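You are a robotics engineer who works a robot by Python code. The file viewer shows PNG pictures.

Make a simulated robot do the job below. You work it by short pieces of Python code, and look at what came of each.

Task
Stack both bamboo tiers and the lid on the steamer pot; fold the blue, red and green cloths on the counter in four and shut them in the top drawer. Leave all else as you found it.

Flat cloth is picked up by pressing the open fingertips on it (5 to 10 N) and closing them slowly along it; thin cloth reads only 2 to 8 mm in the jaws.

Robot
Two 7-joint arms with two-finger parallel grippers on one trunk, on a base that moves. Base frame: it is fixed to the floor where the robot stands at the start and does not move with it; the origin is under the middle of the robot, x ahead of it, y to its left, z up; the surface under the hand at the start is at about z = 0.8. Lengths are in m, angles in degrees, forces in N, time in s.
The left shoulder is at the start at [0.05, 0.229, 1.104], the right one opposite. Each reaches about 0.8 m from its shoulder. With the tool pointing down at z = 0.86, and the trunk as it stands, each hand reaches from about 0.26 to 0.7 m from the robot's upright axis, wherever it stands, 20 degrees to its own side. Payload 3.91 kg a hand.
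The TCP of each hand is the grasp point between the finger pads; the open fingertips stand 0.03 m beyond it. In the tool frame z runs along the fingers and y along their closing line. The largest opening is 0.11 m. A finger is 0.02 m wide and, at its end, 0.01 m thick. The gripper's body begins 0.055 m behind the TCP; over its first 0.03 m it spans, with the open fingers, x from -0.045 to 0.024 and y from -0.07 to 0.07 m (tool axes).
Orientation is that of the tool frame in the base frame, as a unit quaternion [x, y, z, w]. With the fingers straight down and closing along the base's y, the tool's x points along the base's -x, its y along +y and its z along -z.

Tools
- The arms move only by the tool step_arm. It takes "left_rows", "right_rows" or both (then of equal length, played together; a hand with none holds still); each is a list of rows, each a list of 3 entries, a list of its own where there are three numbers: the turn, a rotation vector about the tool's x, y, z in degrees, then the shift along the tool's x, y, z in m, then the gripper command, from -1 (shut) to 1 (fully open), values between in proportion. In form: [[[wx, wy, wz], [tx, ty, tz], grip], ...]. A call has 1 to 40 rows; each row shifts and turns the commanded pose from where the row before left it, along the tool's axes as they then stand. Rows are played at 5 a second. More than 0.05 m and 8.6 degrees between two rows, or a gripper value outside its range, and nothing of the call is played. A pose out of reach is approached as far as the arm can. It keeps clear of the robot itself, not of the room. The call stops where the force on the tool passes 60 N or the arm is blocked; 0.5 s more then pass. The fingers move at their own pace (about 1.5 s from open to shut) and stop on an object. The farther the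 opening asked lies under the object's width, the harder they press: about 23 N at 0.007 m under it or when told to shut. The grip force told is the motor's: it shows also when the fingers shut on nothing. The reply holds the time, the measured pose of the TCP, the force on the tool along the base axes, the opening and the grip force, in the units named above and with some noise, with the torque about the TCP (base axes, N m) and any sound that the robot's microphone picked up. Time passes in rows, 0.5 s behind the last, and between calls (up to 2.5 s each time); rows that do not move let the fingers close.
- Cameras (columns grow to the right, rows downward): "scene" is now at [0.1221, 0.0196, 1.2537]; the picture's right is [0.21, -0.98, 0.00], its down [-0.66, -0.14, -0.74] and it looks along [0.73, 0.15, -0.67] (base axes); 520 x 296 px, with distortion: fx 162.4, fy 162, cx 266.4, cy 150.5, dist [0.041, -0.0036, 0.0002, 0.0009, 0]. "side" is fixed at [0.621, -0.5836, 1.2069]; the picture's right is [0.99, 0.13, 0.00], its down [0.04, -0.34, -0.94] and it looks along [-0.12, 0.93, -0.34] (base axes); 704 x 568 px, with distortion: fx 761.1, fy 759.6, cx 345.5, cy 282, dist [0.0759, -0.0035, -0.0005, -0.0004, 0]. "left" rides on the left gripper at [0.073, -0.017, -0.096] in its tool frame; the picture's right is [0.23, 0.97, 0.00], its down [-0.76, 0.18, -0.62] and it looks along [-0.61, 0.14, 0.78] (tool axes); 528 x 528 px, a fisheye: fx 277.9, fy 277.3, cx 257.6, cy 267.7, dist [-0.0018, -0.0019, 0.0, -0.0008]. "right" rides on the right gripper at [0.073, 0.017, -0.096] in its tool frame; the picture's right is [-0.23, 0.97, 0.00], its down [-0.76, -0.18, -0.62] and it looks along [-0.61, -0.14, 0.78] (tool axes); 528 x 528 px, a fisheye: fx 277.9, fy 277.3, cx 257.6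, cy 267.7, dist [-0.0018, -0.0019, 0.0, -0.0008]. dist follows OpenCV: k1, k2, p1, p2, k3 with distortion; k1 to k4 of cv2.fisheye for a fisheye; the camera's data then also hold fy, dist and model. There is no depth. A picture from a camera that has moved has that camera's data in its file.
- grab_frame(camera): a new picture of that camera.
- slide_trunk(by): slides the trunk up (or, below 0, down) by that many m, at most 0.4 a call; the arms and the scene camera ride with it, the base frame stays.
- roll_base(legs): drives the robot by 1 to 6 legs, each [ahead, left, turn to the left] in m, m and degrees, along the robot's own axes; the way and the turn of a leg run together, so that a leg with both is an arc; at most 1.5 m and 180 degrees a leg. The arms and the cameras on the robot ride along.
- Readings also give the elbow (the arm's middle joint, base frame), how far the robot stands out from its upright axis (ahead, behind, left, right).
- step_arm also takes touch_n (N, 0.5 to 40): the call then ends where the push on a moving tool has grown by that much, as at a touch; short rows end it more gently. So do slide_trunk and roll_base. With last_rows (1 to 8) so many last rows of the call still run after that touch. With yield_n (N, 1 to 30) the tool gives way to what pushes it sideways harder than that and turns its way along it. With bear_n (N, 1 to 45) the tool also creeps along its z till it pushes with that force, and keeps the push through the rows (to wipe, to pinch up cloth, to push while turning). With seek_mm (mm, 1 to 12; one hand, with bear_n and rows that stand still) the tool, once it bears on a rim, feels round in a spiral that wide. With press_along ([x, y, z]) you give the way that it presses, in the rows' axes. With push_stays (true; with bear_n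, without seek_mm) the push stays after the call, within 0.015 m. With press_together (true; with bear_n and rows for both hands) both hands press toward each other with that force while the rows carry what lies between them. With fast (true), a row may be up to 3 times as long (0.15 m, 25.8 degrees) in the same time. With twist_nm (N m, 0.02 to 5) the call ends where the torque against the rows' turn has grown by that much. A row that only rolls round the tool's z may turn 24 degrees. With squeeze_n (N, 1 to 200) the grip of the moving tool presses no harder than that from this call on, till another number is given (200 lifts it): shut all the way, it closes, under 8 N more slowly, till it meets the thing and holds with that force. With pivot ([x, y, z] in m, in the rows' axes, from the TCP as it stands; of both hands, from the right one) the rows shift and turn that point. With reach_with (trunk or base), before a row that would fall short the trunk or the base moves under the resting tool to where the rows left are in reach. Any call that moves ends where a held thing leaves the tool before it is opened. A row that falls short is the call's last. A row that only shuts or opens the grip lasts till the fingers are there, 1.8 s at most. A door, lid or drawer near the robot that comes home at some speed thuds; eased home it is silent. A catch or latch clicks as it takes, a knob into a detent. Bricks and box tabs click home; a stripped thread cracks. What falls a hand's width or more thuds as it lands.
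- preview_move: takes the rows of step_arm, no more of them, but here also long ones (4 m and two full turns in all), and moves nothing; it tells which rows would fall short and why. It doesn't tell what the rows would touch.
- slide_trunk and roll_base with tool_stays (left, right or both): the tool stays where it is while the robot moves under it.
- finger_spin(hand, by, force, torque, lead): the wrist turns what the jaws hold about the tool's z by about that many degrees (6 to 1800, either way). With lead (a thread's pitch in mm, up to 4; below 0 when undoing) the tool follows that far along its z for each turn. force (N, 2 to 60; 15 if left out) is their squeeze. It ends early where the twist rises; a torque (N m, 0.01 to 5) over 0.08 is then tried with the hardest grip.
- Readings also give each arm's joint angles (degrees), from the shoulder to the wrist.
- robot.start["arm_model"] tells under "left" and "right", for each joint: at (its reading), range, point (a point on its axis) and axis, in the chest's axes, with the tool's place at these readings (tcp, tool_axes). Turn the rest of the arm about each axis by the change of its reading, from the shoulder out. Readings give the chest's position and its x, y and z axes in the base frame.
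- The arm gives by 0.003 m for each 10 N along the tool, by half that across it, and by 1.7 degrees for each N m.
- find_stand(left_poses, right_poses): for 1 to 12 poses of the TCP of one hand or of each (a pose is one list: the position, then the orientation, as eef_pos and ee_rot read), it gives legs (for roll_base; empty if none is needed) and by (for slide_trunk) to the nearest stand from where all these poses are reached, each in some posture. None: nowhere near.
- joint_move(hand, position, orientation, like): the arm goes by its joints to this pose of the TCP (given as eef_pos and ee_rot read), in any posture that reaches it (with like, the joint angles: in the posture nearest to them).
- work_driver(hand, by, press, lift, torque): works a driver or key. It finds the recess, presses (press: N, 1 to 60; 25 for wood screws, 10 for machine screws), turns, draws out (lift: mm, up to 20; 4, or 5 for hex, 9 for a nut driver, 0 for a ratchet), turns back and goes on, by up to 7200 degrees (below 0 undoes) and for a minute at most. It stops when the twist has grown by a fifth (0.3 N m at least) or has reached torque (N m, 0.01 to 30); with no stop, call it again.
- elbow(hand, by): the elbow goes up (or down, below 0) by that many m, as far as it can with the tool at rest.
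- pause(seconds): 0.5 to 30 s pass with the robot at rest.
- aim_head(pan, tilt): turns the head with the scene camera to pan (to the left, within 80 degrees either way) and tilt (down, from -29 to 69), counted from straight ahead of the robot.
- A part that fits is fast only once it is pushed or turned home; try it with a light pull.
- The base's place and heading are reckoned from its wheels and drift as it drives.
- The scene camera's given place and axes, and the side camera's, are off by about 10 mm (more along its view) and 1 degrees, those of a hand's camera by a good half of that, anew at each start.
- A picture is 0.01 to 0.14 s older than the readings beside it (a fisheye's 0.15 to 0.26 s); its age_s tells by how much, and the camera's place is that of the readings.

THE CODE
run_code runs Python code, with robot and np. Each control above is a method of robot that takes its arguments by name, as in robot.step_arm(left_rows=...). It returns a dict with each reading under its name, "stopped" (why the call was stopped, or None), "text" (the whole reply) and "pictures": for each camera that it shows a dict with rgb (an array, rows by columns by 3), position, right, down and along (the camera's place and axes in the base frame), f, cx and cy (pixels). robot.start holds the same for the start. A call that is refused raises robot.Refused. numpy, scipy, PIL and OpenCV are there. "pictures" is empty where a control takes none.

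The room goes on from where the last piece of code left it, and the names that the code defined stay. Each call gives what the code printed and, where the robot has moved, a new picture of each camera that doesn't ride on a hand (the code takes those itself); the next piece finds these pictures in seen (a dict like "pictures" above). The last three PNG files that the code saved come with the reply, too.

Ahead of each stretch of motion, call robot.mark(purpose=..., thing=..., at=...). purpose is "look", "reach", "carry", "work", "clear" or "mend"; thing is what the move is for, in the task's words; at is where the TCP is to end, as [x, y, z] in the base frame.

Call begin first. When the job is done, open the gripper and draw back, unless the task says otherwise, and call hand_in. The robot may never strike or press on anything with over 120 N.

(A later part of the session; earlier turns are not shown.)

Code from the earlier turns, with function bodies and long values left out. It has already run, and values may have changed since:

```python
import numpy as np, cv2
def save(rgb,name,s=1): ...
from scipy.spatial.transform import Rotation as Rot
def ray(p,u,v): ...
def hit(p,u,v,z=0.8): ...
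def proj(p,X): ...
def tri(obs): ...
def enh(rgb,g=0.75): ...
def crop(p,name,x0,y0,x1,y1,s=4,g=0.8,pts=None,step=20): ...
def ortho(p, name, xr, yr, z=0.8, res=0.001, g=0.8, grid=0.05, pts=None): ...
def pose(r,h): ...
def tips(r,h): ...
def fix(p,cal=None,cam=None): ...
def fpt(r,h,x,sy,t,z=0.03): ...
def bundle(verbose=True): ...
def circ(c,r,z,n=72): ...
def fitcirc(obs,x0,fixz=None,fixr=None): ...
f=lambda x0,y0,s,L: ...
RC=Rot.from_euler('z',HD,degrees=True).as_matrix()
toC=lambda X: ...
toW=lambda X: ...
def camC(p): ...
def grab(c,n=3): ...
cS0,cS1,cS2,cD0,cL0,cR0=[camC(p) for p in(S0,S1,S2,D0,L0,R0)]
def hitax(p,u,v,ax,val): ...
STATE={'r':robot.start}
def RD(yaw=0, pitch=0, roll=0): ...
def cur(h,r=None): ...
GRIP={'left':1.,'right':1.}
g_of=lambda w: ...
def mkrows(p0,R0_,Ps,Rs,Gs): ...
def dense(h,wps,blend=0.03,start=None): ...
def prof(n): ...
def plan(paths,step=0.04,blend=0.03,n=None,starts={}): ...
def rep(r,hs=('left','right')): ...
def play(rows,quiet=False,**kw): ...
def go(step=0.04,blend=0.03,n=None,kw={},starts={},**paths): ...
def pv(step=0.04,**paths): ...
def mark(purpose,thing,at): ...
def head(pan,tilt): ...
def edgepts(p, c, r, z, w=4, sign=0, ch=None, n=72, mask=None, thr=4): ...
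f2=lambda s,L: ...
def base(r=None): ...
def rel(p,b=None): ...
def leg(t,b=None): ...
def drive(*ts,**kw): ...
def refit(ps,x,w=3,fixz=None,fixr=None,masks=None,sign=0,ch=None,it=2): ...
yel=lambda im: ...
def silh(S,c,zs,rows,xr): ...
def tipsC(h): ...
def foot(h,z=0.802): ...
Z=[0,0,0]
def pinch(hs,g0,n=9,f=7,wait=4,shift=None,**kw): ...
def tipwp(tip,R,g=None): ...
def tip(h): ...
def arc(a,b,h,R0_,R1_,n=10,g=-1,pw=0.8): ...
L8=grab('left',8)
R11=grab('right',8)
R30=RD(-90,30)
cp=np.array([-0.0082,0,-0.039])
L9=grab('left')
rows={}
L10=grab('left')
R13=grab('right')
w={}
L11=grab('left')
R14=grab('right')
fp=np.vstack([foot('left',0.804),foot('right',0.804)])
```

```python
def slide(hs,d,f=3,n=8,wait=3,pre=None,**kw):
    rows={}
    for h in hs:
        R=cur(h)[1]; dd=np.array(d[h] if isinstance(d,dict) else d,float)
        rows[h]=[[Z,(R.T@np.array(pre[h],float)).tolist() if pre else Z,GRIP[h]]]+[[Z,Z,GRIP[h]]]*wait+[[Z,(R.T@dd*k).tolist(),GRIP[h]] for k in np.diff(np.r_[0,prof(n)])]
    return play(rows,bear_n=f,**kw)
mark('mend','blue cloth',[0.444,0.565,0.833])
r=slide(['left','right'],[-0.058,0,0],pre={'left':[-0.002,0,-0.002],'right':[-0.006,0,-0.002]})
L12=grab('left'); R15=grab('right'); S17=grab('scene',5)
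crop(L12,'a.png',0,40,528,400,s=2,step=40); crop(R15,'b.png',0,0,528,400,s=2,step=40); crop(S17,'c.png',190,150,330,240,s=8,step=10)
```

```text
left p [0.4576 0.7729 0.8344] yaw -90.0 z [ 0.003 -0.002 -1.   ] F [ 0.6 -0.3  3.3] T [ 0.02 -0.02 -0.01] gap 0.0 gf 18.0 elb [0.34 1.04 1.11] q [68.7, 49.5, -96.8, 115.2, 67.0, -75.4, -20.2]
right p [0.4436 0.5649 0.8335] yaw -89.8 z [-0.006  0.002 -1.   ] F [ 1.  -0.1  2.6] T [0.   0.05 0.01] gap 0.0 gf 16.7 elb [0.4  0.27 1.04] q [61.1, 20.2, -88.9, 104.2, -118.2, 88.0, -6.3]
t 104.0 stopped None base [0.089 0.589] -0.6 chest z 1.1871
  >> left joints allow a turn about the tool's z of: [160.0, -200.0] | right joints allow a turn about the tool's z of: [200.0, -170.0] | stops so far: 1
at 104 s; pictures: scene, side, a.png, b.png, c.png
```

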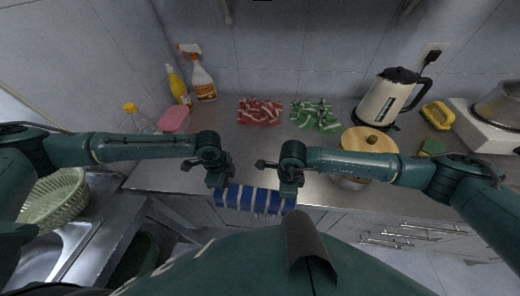

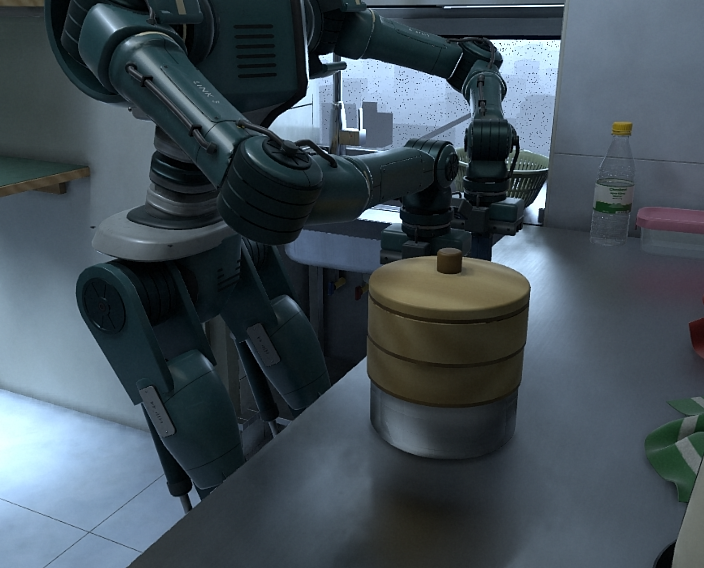

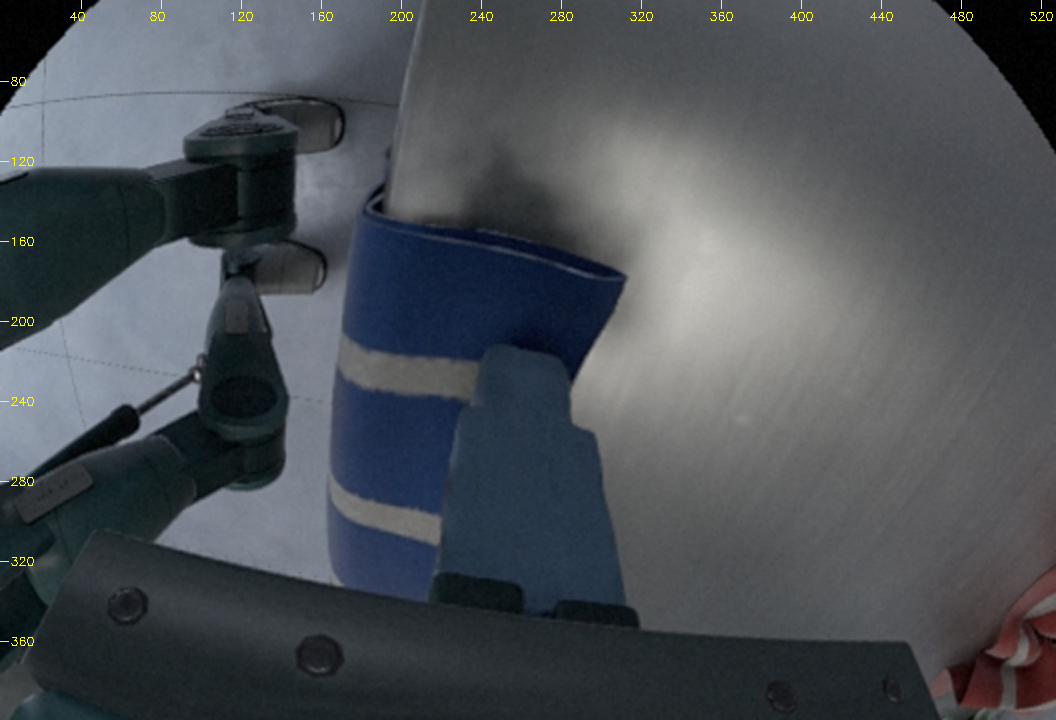

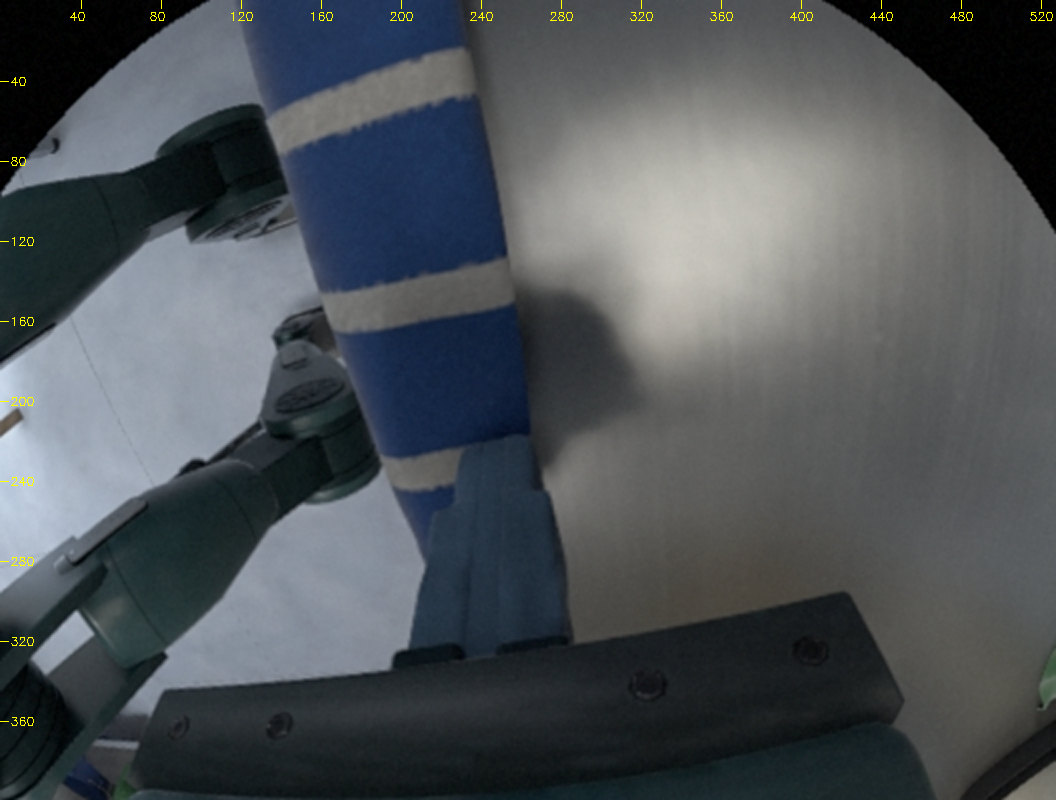

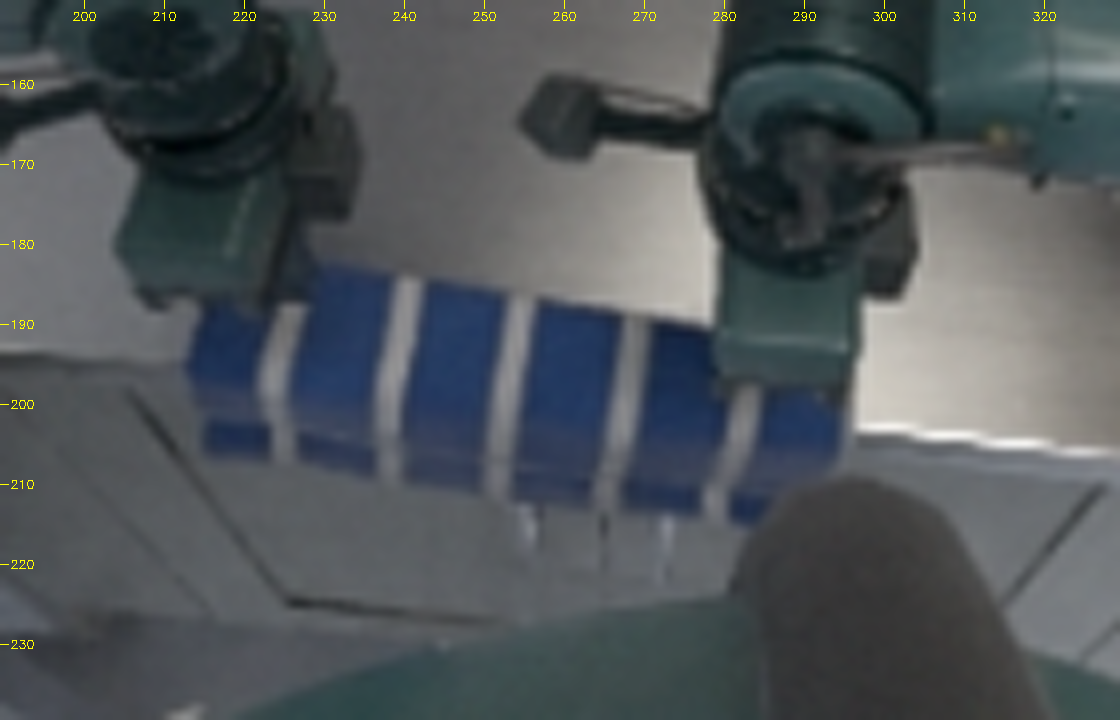

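```python
S17=grab('scene',16); L12=grab('left',8)
pts=np.array([[0.405,v,z] for v in(0.81,0.53) for z in(0.8,0.78,0.76,0.74,0.72,0.70)])
crop(S17,'a.png',205,180,305,225,s=13,step=10,g=0.6,pts=pts); crop(L12,'b.png',150,110,260,220,s=8,g=0.55,pts=pts)
```

```text
at 105 s; pictures: a.png, b.png
```

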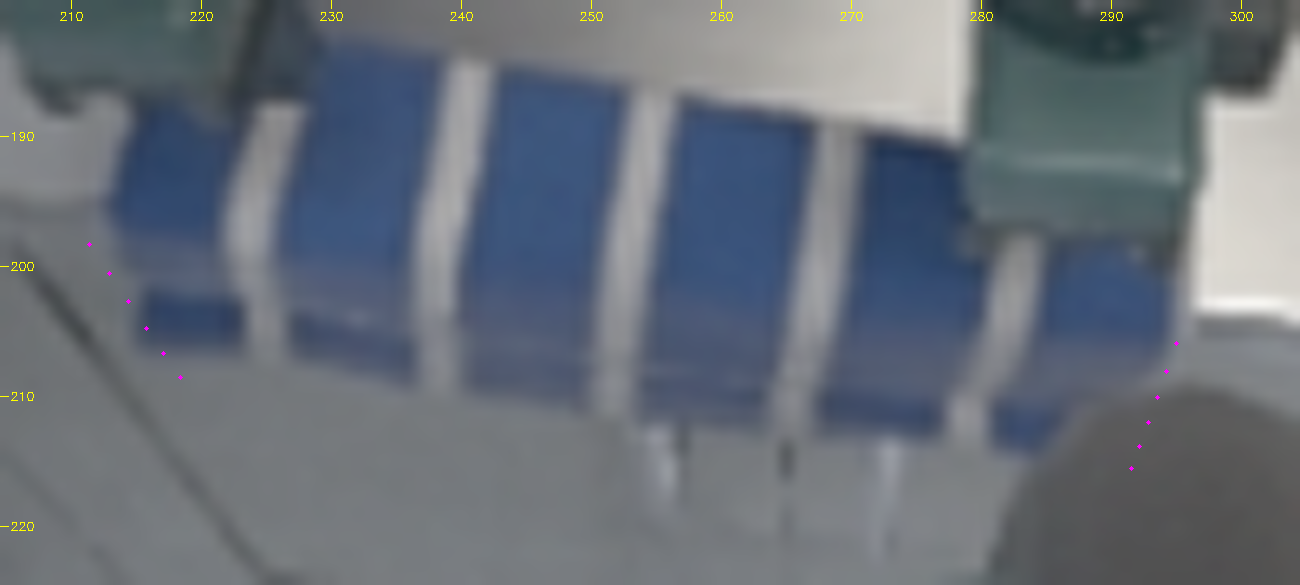

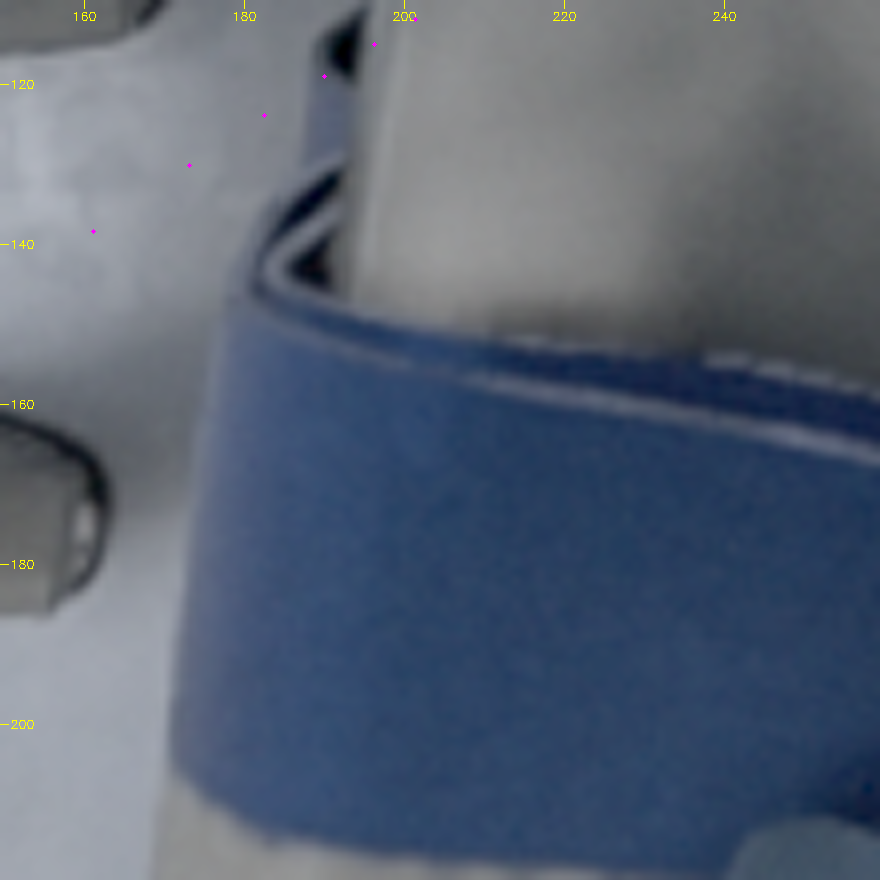

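```python
mark('mend','blue cloth',[0.585,0.595,0.833])
r=slide(['left','right'],{'left':[0.134,0.03,0],'right':[0.141,0.03,0]},n=13,wait=1)
L13=grab('left'); R16=grab('right'); S18=grab('scene',5)
crop(L13,'a.png',0,40,528,400,s=2,step=40); crop(R16,'b.png',0,0,528,400,s=2,step=40); ortho(S18,'c.png',(0.38,0.78),(0.46,0.96),z=0.804,res=0.0005,grid=0.05)
```

```text
left p [0.5903 0.8028 0.8352] yaw -90.0 z [-0.003 -0.008 -1.   ] F [-0.9 -0.4  2.7] T [ 0.01 -0.01  0.01] gap 0.0 gf 18.5 elb [0.38 1.   1.11] q [71.2, 39.9, -91.3, 83.5, 77.3, -75.1, -44.1]
right p [0.5839 0.5944 0.8329] yaw -89.8 z [-0.011  0.005 -1.   ] F [-0.6  0.2  2.8] T [-0.    0.04  0.  ] gap 0.0 gf 17.2 elb [0.42 0.35 1.07] q [67.0, 5.6, -85.0, 65.4, -111.2, 83.0, -30.5]
t 108.3 stopped None base [0.089 0.589] -0.6 chest z 1.1871
  >> left joints allow a turn about the tool's z of: [130.0, -220.0] | right joints allow a turn about the tool's z of: [220.0, -140.0] | stops so far: 1
at 108 s; pictures: scene, side, a.png, b.png, c.png
```

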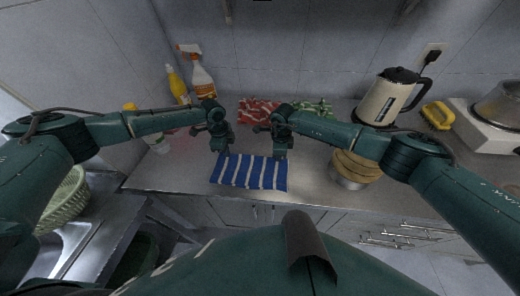

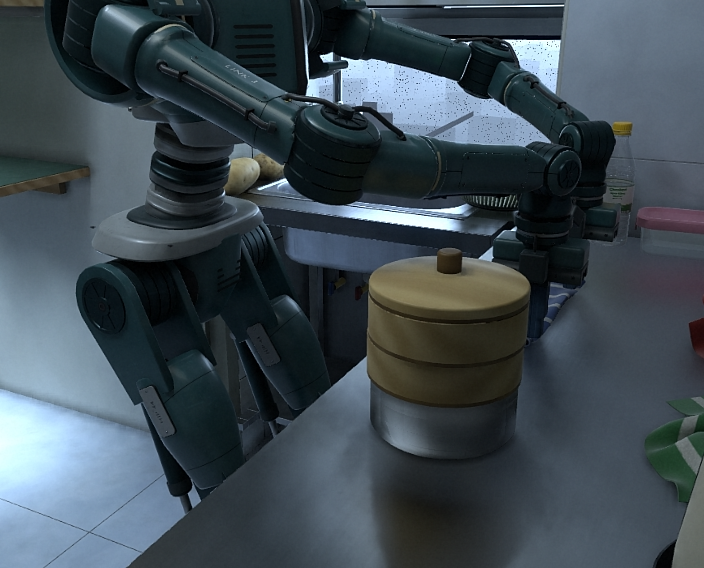

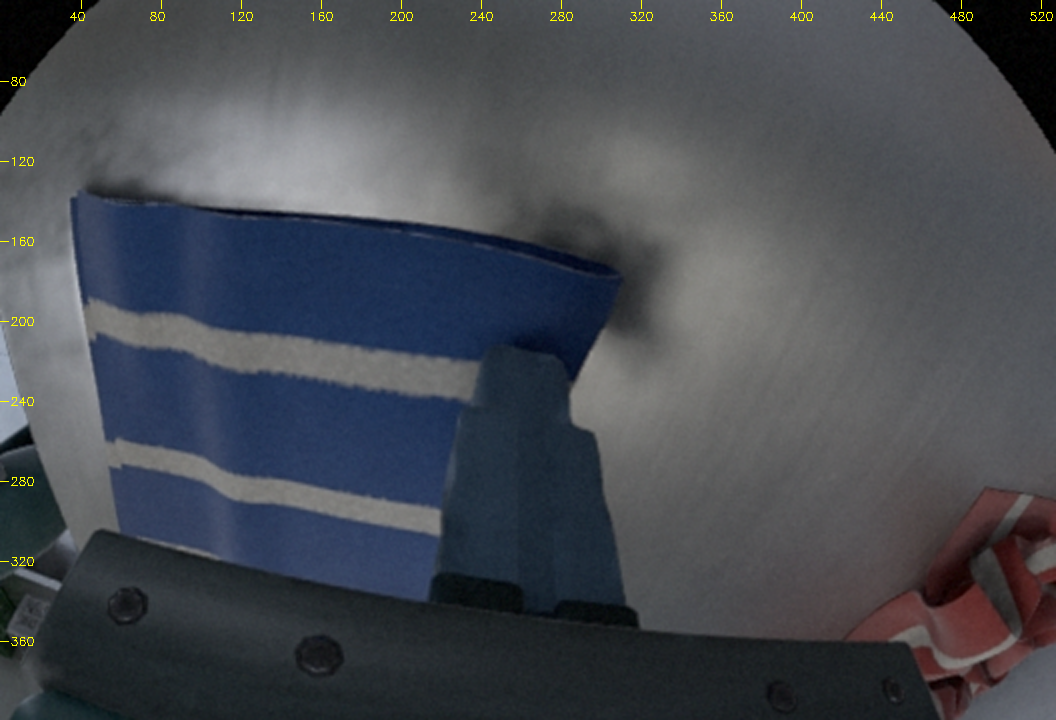

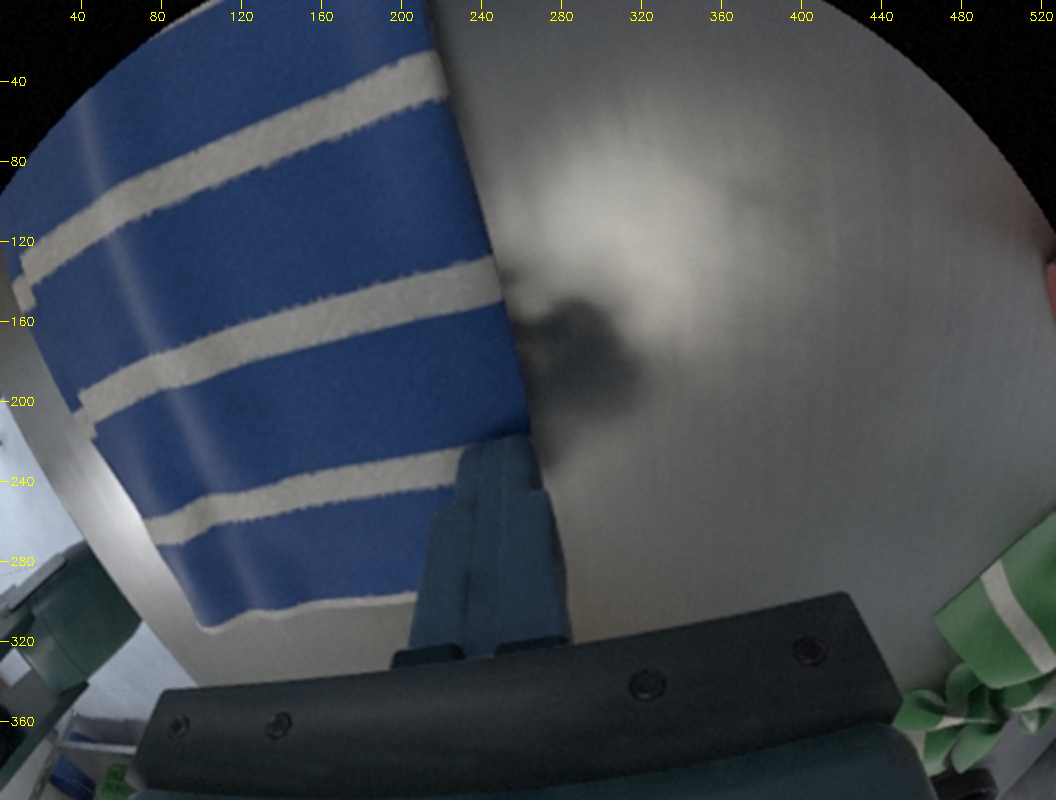

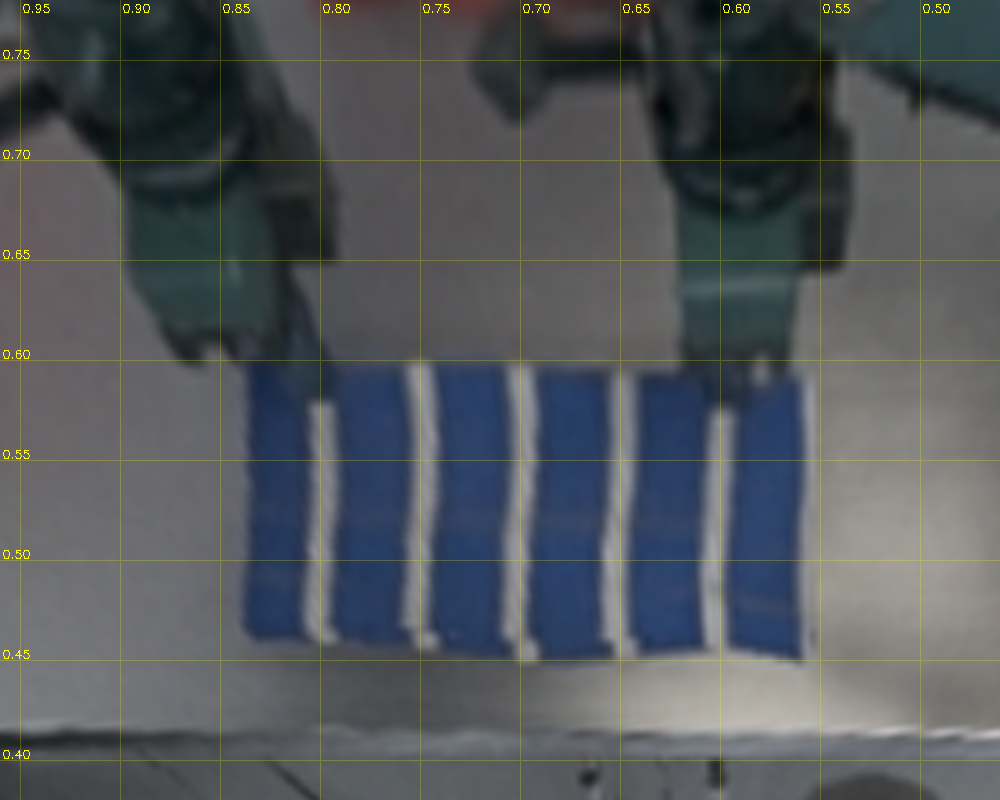

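```python
print('post foot',tri([(cS0,299.5,203.5),(cL0,49,123)]),'post head',tri([(cS0,296.3,210),(cL0,52.5,107.5),(cR0,314.5,151)]))
print('post foot 2',tri([(cS0,296.5,219.5),(cL0,90.5,111.5)]))
RH=RD(-90,65)
wr=[([0.56,0.59,0.90],RD(-90),None),([0.38,0.50,0.93],RD(-90),None),([0.34,0.22,0.86],RD(-90,35),None),([0.35,0.09,0.735],RH,g_of(0.04))]
pv(right=wr)
pv(right=wr+[([0.402,0.09,0.712],RH,None),([0.06,0.09,0.712],RH,None)],step=0.048)
pv(left=[([0.59,0.80,0.87],None,None),([0.526,0.698,0.87],RD(0),g_of(0.08)),([0.526,0.698,0.83],RD(0),None),([0.526,0.68,0.94],RD(0),None),([0.526,0.80,0.84],RD(0,0,-40),None)])
crop(S18,'a.png',320,170,520,296,s=6,step=10)
```

```text
post foot (array([0.44826271, 0.14061333, 0.70826966]), [array([-0.2,  0.4]), array([-0.7,  1.1])]) post head (array([0.4220718 , 0.13940135, 0.70692878]), [array([ 0.3, -0.2]), array([ 0.5, -0.5]), array([ 0.4, -0.1])])
post foot 2 (array([0.45434108, 0.13827561, 0.57736908]), [array([ 0., -0.]), array([ 0.1, -0.1])])
21 rows: right hand would fall short: row 11, 12, 13, 14, 15, 16, 17, 18, 19, 20, 21 (row 11: joint 4 at its end (1 is at the shoulder); short by 0.03 m and 4.0 degrees; another posture of the arm reaches the last pose; with reach_with the robot looks for a place from which the rows are in reach)
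26 rows: right hand would fall short: row 9, 10, 11, 12, 13, 14, 15, 16, 17, 19, 20, 21, 22, 23, 24, 25, 26 (row 9: joint 4 at its end (1 is at the shoulder); short by 0.02 m and 2.0 degrees; another posture of the arm reaches the last pose; with reach_with the robot looks for a place from which the rows are in reach)
25 rows: every row is in reach
at 108 s; pictures: scene, side, a.png
```

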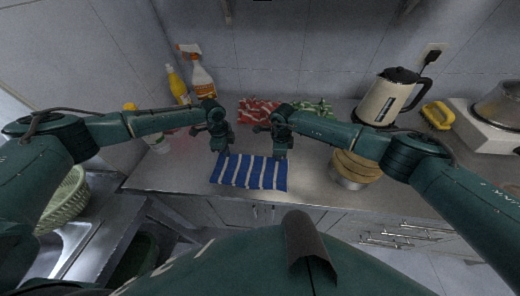

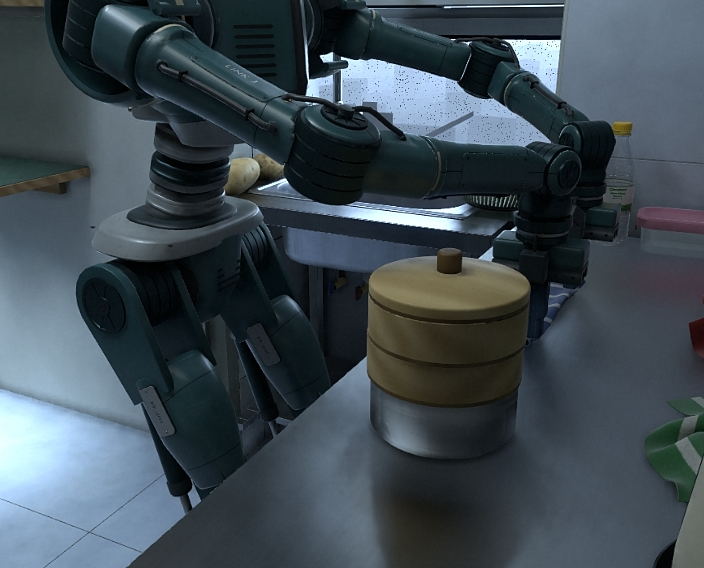

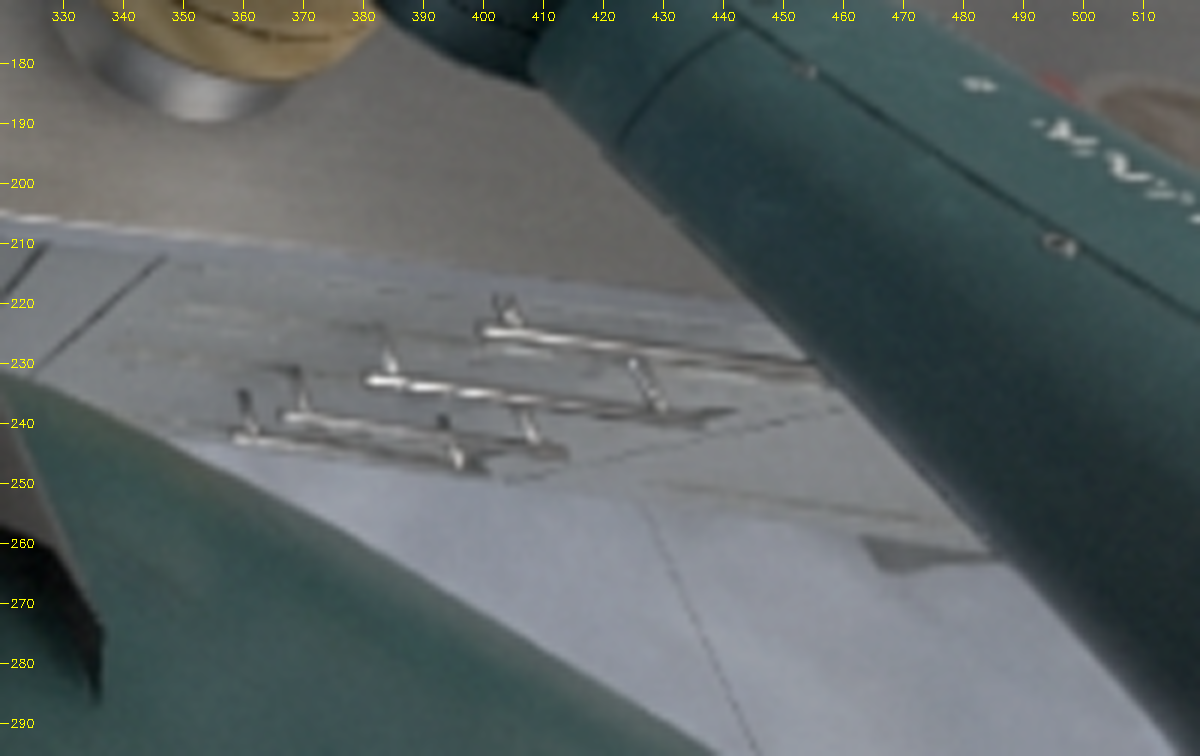

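```python
AM=robot.start['arm_model']
def chest(r=None):
    r=r or STATE['r']; return toC(r['chest position']),RC.T@np.array(r['chest axes'],float).T
def fk(h,q,ch=None):
    m=AM[h]; c,Rc=ch or chest(); R=np.eye(3); t=np.zeros(3); P=[];A=[]
    for i in range(7):
        a=np.array(m['axis'][i],float); a/=np.linalg.norm(a); p=np.array(m['point'][i])
        P.append(c+Rc@(R@p+t)); A.append(Rc@R@a)
        Ri=Rot.from_rotvec(a*np.radians(q[i]-m['at'][i])).as_matrix(); t=R@(p-Ri@p)+t; R=R@Ri
    T=np.array(m['tool_axes'],float).T; U,_,V=np.linalg.svd(T)
    return c+Rc@(R@np.array(m['tcp'])+t),Rc@R@(U@V),np.array(P),np.array(A)
def ikstep(h,q,p,R,ch=None,it=8):
    q=np.array(q,float); lim=np.array(AM[h]['range'])
    for _ in range(it):
        x,Q,P,A=fk(h,q,ch); e=np.r_[p-x,Rot.from_matrix(R@Q.T).as_rotvec()*0.3]
        J=np.vstack([np.cross(A,x-P).T,A.T*0.3]); free=np.ones(7,bool)
        for _2 in range(3):
            Jf=J*free; dq=np.degrees(Jf.T@np.linalg.solve(Jf@Jf.T+1e-5*np.eye(6),e)); bad=((q+dq<lim[:,0])|(q+dq>lim[:,1]))&free
            if not bad.any(): break
            free&=~bad
        q=np.clip(q+dq*min(1,15/max(np.abs(dq).max(),1e-9)),lim[:,0],lim[:,1])
    x,Q,P,A=fk(h,q,ch); return q,np.linalg.norm(p-x)
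STK=np.array([0.553,0.332])
def dstack(X):
    X=np.atleast_2d(X); rr=np.linalg.norm(X[:,:2]-STK,axis=1)
    d1=np.hypot(np.maximum(rr-0.078,0),np.maximum(X[:,2]-0.962,0)); d2=np.hypot(np.maximum(rr-0.012,0),np.maximum(X[:,2]-0.99,0)); return np.minimum(d1,d2)
HB=np.array([[x,y,z] for x in(-.045,.024) for y in(-.07,0,.07) for z in(-.055,-.1)]+[[-.062,y,z] for y in(-.015,.015) for z in(-.06,-.1)]+[[.095,y,-.1] for y in(-.03,.03)]+[[0,0,.03]])
def sim(h,wps,q=None,start=None,step=0.03,every=3,ch=None,blend=0.03):
    q=np.array(STATE['r'][h+'_joint angles'] if q is None else q,float); p,R=start or cur(h)
    rows=plan({h:wps},step,blend,starts={h:(p,R)})[h]; mn=[9,9,9]
    for i,(w,t,g) in enumerate(rows):
        p=p+R@np.array(t); R=R@Rot.from_rotvec(np.radians(w)).as_matrix(); q,e=ikstep(h,q,p,R,ch); x,Q,P,A=fk(h,q,ch)
        da=min(dstack(np.linspace(P[3],P[5],12)).min()-0.055,dstack(P[3])[0]-0.07); dh=dstack(p+HB@R.T).min(); mn=[min(mn[0],da),min(mn[1],dh),min(mn[2],-e)]
        if every and (i%every==every-1 or i==len(rows)-1): print(i+1,np.round(p,3),'elb',np.round(P[3],2),'q',np.round(q).astype(int),'err %.3f arm-stack %.3f hand-stack %.3f'%(e,da,dh))
    print(h,'min arm-stack %.3f hand-stack %.3f max err %.3f'%(mn[0],mn[1],-mn[2])); return q,(p,R)
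for h in('left','right'): print(fk(h,STATE['r'][h+'_joint angles'])[0]-cur(h)[0])
# check against the last slide, backwards
sim('right',[([0.4436,0.5649,0.8335],RD(-90))],every=9); print('was [61.1, 20.2, -88.9, 104.2, -118.2, 88.0, -6.3]')
wr=[([0.57,0.58,1.02],RD(-90),None),([0.50,0.36,1.07],RD(-90),None),([0.42,0.10,0.98],RD(-90,10),None),([0.35,0.07,0.80],RD(-90,50),None),([0.35,0.08,0.735],RH,g_of(0.04))]
sim('right',wr+[([0.402,0.08,0.712],RH,None),([0.08,0.08,0.712],RH,None)])
pv(right=wr+[([0.402,0.08,0.712],RH,None),([0.08,0.08,0.712],RH,None)],step=0.048)
```

```text
[0.00054675 0.00064042 0.00023925]
[ 4.62505125e-04 -2.40538997e-05  2.93624804e-04]
7 [0.444 0.565 0.834] elb [0.4  0.27 1.05] q [  62   20  -90  104 -118   88   -6] err 0.000 arm-stack 0.047 hand-stack 0.114
right min arm-stack 0.040 hand-stack 0.108 max err 0.000
was [61.1, 20.2, -88.9, 104.2, -118.2, 88.0, -6.3]
3 [0.58  0.59  0.892] elb [0.43 0.33 1.09] q [  72    9  -82   73 -108   89  -27] err 0.000 arm-stack 0.068 hand-stack 0.118
6 [0.573 0.583 0.981] elb [0.44 0.32 1.13] q [  79   11  -77   80 -103   98  -23] err 0.000 arm-stack 0.104 hand-stack 0.136
9 [0.555 0.534 1.031] elb [0.43 0.27 1.15] q [ 82  20 -73  91 -98 104 -21] err 0.000 arm-stack 0.128 hand-stack 0.130
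12 [0.529 0.451 1.049] elb [0.4  0.19 1.15] q [ 81  35 -70 104 -93 107 -23] err 0.000 arm-stack 0.162 hand-stack 0.072
15 [0.502 0.368 1.066] elb [0.34 0.13 1.16] q [ 81  50 -65 112 -89 108 -30] err 0.000 arm-stack 0.200 hand-stack 0.068
18 [0.477 0.286 1.044] elb [0.26 0.08 1.16] q [ 75  68 -64 119 -91 102 -41] err 0.000 arm-stack 0.203 hand-stack 0.053
21 [0.452 0.205 1.016] elb [0.18 0.05 1.18] q [ 69  85 -64 121 -92  90 -55] err 0.000 arm-stack 0.207 hand-stack 0.085
24 [0.428 0.124 0.988] elb [0.11 0.05 1.21] q [ 64  99 -69 117 -92  75 -71] err 0.000 arm-stack 0.225 hand-stack 0.148
27 [0.401 0.092 0.93 ] elb [0.06 0.06 1.23] q [ 60 110 -84 120 -98  45 -76] err 0.000 arm-stack 0.233 hand-stack 0.156
30 [0.373 0.08  0.858] elb [0.04 0.06 1.22] q [  68  112 -113  117 -133   12  -56] err 0.000 arm-stack 0.259 hand-stack 0.190
33 [0.35  0.072 0.787] elb [0.03 0.07 1.19] q [  80  113 -133  106 -147   -9  -49] err 0.044 arm-stack 0.313 hand-stack 0.233
36 [0.371 0.08  0.726] elb [0.2  0.06 1.11] q [  46   74 -136   85  -76  -65  -97] err 0.000 arm-stack 0.302 hand-stack 0.218
39 [0.348 0.08  0.712] elb [0.2  0.07 1.09] q [  41   71 -136   83  -75  -70  -96] err 0.000 arm-stack 0.314 hand-stack 0.231
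42 [0.258 0.08  0.712] elb [0.18 0.07 1.08] q [  30   70 -139   82  -75  -84  -96] err 0.000 arm-stack 0.326 hand-stack 0.289
45 [0.169 0.08  0.712] elb [0.16 0.08 1.05] q [  16   65 -141   77  -72  -98  -93] err 0.000 arm-stack 0.330 hand-stack 0.359
48 [0.09  0.08  0.712] elb [0.12 0.1  1.01] q [   1   58 -139   67  -67 -109  -90] err 0.000 arm-stack 0.346 hand-stack 0.425
49 [0.08  0.08  0.712] elb [0.11 0.1  1.01] q [  -1   58 -139   66  -66 -110  -89] err 0.000 arm-stack 0.349 hand-stack 0.434
right min arm-stack 0.051 hand-stack 0.053 max err 0.084
32 rows: right hand would fall short: row 22, 23, 24, 27, 28, 29, 30, 31, 32 (row 22: joint 2, 3 at its end (1 is at the shoulder); short by 0.025 m and 6.0 degrees; another posture of the arm reaches the last pose; with reach_with the robot looks for a place from which the rows are in reach)
at 108 s; pictures: scene, side
```

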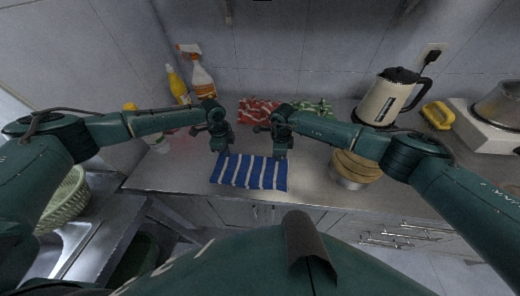

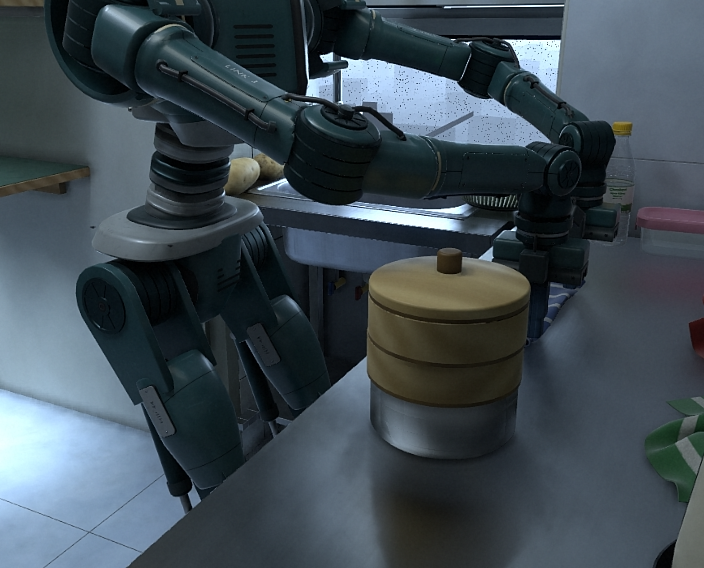

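```python
def simq(h,wps,q=None,start=None,step=0.03,ch=None,blend=0.03):
    q=np.array(STATE['r'][h+'_joint angles'] if q is None else q,float); p,R=start or cur(h); Qs=[q];E=[];PP=[]
    for w,t,g in plan({h:wps},step,blend,starts={h:(p,R)})[h]:
        p=p+R@np.array(t); R=R@Rot.from_rotvec(np.radians(w)).as_matrix(); q,e=ikstep(h,q,p,R,ch,it=4); Qs.append(q); E.append(e)
    Qs=np.array(Qs); lim=np.array(AM[h]['range'])
    return Qs,max(E),np.minimum(Qs-lim[:,0],lim[:,1]-Qs).min(0),np.abs(np.diff(Qs,axis=0)).max(),(p,R)
q1,s1=sim('right',[([0.57,0.58,1.02],RD(-90),None),([0.50,0.36,1.07],RD(-90),None),([0.45,0.16,1.0],RD(-90),None)],every=0)
for pit in(40,48,55):
  for be in(-45,-30,-15,0,15,30,45):
    for vv in(0.03,0.10):
        R=RD(-90,pit)@Rot.from_euler('y',be,degrees=True).as_matrix(); g=np.array([0.41,vv,0.715])
        Qs,e,m,dq,_=simq('right',[(g-0.07*R[:,2]+[0,0,0.01],R),(g,R),(g-[0.33,0,0],R)],q1,s1)
        print(pit,be,vv,'z',np.round(R[:,2],2),'err %.3f'%e,'margin',int(m.min()),int(m.argmin())+1,'dq %.0f'%dq,'min|q6| %.0f'%np.abs(Qs[:,5]).min(),np.round(Qs[-1]).astype(int))
```

```text
right min arm-stack 0.051 hand-stack 0.051 max err 0.000
40 -45 0.03 z [ 0.45 -0.71 -0.54] err 0.173 margin 8 5 dq 19 min|q6| 46 [  33  100 -107  109 -155   46   -3]
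40 -45 0.1 z [ 0.45 -0.71 -0.54] err 0.323 margin 5 4 dq 11 min|q6| 73 [  46  101  -87  138 -157   87   -7]
40 -30 0.03 z [ 0.56 -0.5  -0.66] err 0.279 margin 12 5 dq 45 min|q6| 36 [  -6   83  -49  106 -152   63  -18]
40 -30 0.1 z [ 0.56 -0.5  -0.66] err 0.184 margin 9 5 dq 44 min|q6| 33 [  25  104 -100  117 -155   33  -12]
40 -15 0.03 z [ 0.62 -0.26 -0.74] err 0.148 margin 2 5 dq 20 min|q6| 4 [  29  109 -104  107 -161    7  -18]
40 -15 0.1 z [ 0.62 -0.26 -0.74] err 0.160 margin 3 5 dq 20 min|q6| 10 [  40  117 -112  120 -160   12  -25]
40 0 0.03 z [ 0.64  0.   -0.77] err 0.005 margin 0 3 dq 24 min|q6| 4 [  16   75 -147   79  -78  -79  -88]
40 0 0.1 z [ 0.64  0.   -0.77] err 0.116 margin 3 5 dq 26 min|q6| 1 [  47  118 -127  109 -160  -15  -33]
40 15 0.03 z [ 0.62  0.26 -0.74] err 0.115 margin 3 2 dq 38 min|q6| 13 [ 107  144 -142   88  -66   45 -161]
40 15 0.1 z [ 0.62  0.26 -0.74] err 0.125 margin 19 3 dq 35 min|q6| 1 [  53  112 -128  114  -47    4 -150]
40 30 0.03 z [ 0.56  0.5  -0.66] err 0.161 margin 3 7 dq 20 min|q6| 35 [  70  130 -122   97  -39   52 -169]
40 30 0.1 z [ 0.56  0.5  -0.66] err 0.146 margin 21 7 dq 24 min|q6| 5 [  38  109 -110  115  -44   15 -150]
40 45 0.03 z [ 0.45  0.71 -0.54] err 0.146 margin 7 7 dq 17 min|q6| 44 [  35  103 -106   93  -25   44 -164]
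40 45 0.1 z [ 0.45  0.71 -0.54] err 0.147 margin 13 7 dq 17 min|q6| 24 [  29  102 -105  109  -35   24 -159]
48 -45 0.03 z [ 0.53 -0.71 -0.47] err 0.255 margin 8 5 dq 53 min|q6| 58 [  17  100  -72  127 -155   75    4]
48 -45 0.1 z [ 0.53 -0.71 -0.47] err 0.213 margin 6 5 dq 15 min|q6| 70 [  32   83 -102  120 -157   83   15]
48 -30 0.03 z [ 0.64 -0.5  -0.58] err 0.162 margin 1 5 dq 16 min|q6| 18 [  42  117 -112  114 -162   18  -15]
48 -30 0.1 z [ 0.64 -0.5  -0.58] err 0.307 margin 13 4 dq 30 min|q6| 43 [  16   82  -59  117 -150   78  -13]
48 -15 0.03 z [ 0.72 -0.26 -0.65] err 0.147 margin 13 5 dq 30 min|q6| 1 [  -5   85  -84   66 -140  -31  -28]
48 -15 0.1 z [ 0.72 -0.26 -0.65] err 0.176 margin 6 5 dq 22 min|q6| 9 [  25  109  -97  116 -158   14  -18]
48 0 0.03 z [ 0.74  0.   -0.67] err 0.014 margin 0 3 dq 45 min|q6| 2 [  10   69 -147   73  -72  -91  -85]
48 0 0.1 z [ 0.74  0.   -0.67] err 0.070 margin 9 3 dq 31 min|q6| 0 [   7   70 -138   86  -76  -89  -99]
48 15 0.03 z [ 0.72  0.26 -0.65] err 0.094 margin 1 3 dq 39 min|q6| 14 [ 106  142 -143   87  -61   43 -163]
48 15 0.1 z [ 0.72  0.26 -0.65] err 0.065 margin 9 3 dq 33 min|q6| 0 [   6   71 -137   77  -91  -88  -89]
48 30 0.03 z [ 0.64  0.5  -0.58] err 0.175 margin 3 7 dq 28 min|q6| 33 [  93  137 -120   84  -50   72 -169]
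48 30 0.1 z [ 0.64  0.5  -0.58] err 0.158 margin 11 7 dq 24 min|q6| 18 [  57  123 -121  114  -41   28 -161]
48 45 0.03 z [ 0.53  0.71 -0.47] err 0.209 margin 8 7 dq 17 min|q6| 38 [  20   98  -92   93  -26   38 -163]
48 45 0.1 z [ 0.53  0.71 -0.47] err 0.146 margin 14 7 dq 18 min|q6| 18 [  35  105 -110  115  -42   18 -158]
55 -45 0.03 z [ 0.58 -0.71 -0.41] err 0.309 margin 8 5 dq 45 min|q6| 51 [   2   81  -43  111 -155   88   -4]
55 -45 0.1 z [ 0.58 -0.71 -0.41] err 0.162 margin 0 6 dq 35 min|q6| 67 [  17   40 -122   90 -157  115   73]
55 -30 0.03 z [ 0.71 -0.5  -0.5 ] err 0.157 margin 3 5 dq 16 min|q6| 24 [  27  107 -100  109 -161   24   -3]
55 -30 0.1 z [ 0.71 -0.5  -0.5 ] err 0.198 margin 0 5 dq 31 min|q6| 48 [ -17   96  -52  120 -164   51   11]
55 -15 0.03 z [ 0.79 -0.26 -0.55] err 0.214 margin 0 5 dq 31 min|q6| 6 [  22  107  -90  111 -164   16   -8]
55 -15 0.1 z [ 0.79 -0.26 -0.55] err 0.196 margin 14 5 dq 32 min|q6| 1 [ -13   82  -78   66 -139  -38  -26]
55 0 0.03 z [ 0.82  0.   -0.57] err 0.057 margin 0 3 dq 36 min|q6| 4 [   4   64 -145   66  -67 -100  -83]
55 0 0.1 z [ 0.82  0.   -0.57] err 0.167 margin 0 5 dq 46 min|q6| 1 [   1   66 -134   80  -75  -97  -98]
55 15 0.03 z [ 0.79  0.26 -0.55] err 0.118 margin 0 3 dq 30 min|q6| 12 [ 102  139 -147   96  -65   28 -156]
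55 15 0.1 z [ 0.79  0.26 -0.55] err 0.086 margin 0 3 dq 37 min|q6| 0 [   7   64 -146   71  -83 -100  -89]
55 30 0.03 z [ 0.71  0.5  -0.5 ] err 0.171 margin 6 2 dq 28 min|q6| 27 [ 125  140 -138   68  -65   78 -163]
55 30 0.1 z [ 0.71  0.5  -0.5 ] err 0.170 margin 17 7 dq 24 min|q6| 10 [  53  123 -120  121  -48   18 -155]
55 45 0.03 z [ 0.58  0.71 -0.41] err 0.192 margin 10 7 dq 18 min|q6| 41 [  48  112 -108  101  -35   43 -161]
55 45 0.1 z [ 0.58  0.71 -0.41] err 0.176 margin 16 7 dq 19 min|q6| 14 [  39  108 -108  117  -46   20 -155]
at 108 s; pictures: none, as the robot has not moved
```

```python
pre=[([0.57,0.58,1.02],RD(-90),None),([0.50,0.36,1.07],RD(-90),None),([0.45,0.16,1.0],RD(-90),None)]
for vv in(0.0,0.06,0.11):
  for pend in(30,10):
    R=RD(-90,31); g=np.array([0.367,vv,0.698])
    wp=[(g-0.08*R[:,2],R),(g,R),(g-[0.33,0,0],RD(-90,pend))]
    Qs,e,m,dq,_=simq('right',wp,q1,s1)
    print(vv,pend,'err %.3f'%e,'margin',int(m.min()),int(m.argmin())+1,'dq %.0f'%dq,'min|q6| %.0f'%np.abs(Qs[:,5]).min(),np.round(Qs[-1]).astype(int))
    pv(right=pre+wp,step=0.048)
for t in([0.33,-0.02],[0.33,0.14],[0.18,-0.02],[0.18,0.14]):
    wp=[([t[0],t[1],0.88],RD(-90)),([t[0],t[1],0.68],RD(-90))]
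    Qs,e,m,dq,_=simq('right',wp,q1,s1)
    print(t,'err %.3f'%e,'margin',int(m.min()),int(m.argmin())+1,'dq %.0f'%dq,'min|q6| %.0f'%np.abs(Qs[:,5]).min(),np.round(Qs[-1]).astype(int))
    pv(right=pre+wp,step=0.045)
```

```text
0.0 30 err 0.018 margin 11 3 dq 45 min|q6| 2 [  -3   76 -126   71  -85  -67  -81]
31 rows: right hand would fall short: row 29, 30, 31 (row 29: joint 2, 3, 7 at its end (1 is at the shoulder); short by 0.047 m and 0.0 degrees; another posture of the arm reaches the last pose; with reach_with the robot looks for a place from which the rows are in reach)
0.0 10 err 0.018 margin 11 3 dq 45 min|q6| 2 [   6   87 -120   82  -97  -35  -80]
31 rows: every row is in reach
0.06 30 err 0.092 margin 3 3 dq 22 min|q6| 0 [  60  119 -144   99 -160  -17  -37]
30 rows: right hand would fall short: row 21, 22, 23, 26 (row 21: joint 3, 5 at its end (1 is at the shoulder); short by 0.012 m and 1.0 degrees; another posture of the arm reaches the last pose; with reach_with the robot looks for a place from which the rows are in reach)
0.06 10 err 0.036 margin 0 3 dq 45 min|q6| 0 [  31   87 -146   94  -80  -36 -100]
30 rows: right hand would fall short: row 21, 22 (row 21: joint 3, 5 at its end (1 is at the shoulder); short by 0.012 m and 1.0 degrees; another posture of the arm reaches the last pose; with reach_with the robot looks for a place from which the rows are in reach)
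0.11 30 err 0.147 margin 4 5 dq 31 min|q6| 0 [  18  101 -101  109 -159    3  -24]
30 rows: right hand would fall short: row 21, 22, 23, 26, 27, 28 (row 21: joint 3, 5 at its end (1 is at the shoulder); short by 0.032 m and 1.0 degrees; another posture of the arm reaches the last pose; with reach_with the robot looks for a place from which the rows are in reach)
0.11 10 err 0.197 margin 4 5 dq 31 min|q6| 9 [   6   92  -79  122 -159   41  -18]
30 rows: right hand would fall short: row 21, 22, 28, 29, 30 (row 21: joint 3, 5 at its end (1 is at the shoulder); short by 0.032 m and 1.0 degrees; another posture of the arm reaches the last pose; with reach_with the robot looks for a place from which the rows are in reach)
[0.33, -0.02] err 0.000 margin 23 6 dq 5 min|q6| 31 [  43   78 -104   67  -68   31 -112]
27 rows: every row is in reach
[0.33, 0.14] err 0.000 margin 19 4 dq 5 min|q6| 35 [  40   78 -100   98 -118   35  -55]
25 rows: every row is in reach
[0.18, -0.02] err 0.000 margin 0 3 dq 21 min|q6| 11 [  62   88 -145   79  -32   11 -146]
29 rows: every row is in reach
[0.18, 0.14] err 0.000 margin 0 5 dq 16 min|q6| 22 [  59   86 -143  109 -163   22  -12]
28 rows: every row is in reach
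at 108 s; pictures: scene, side
```

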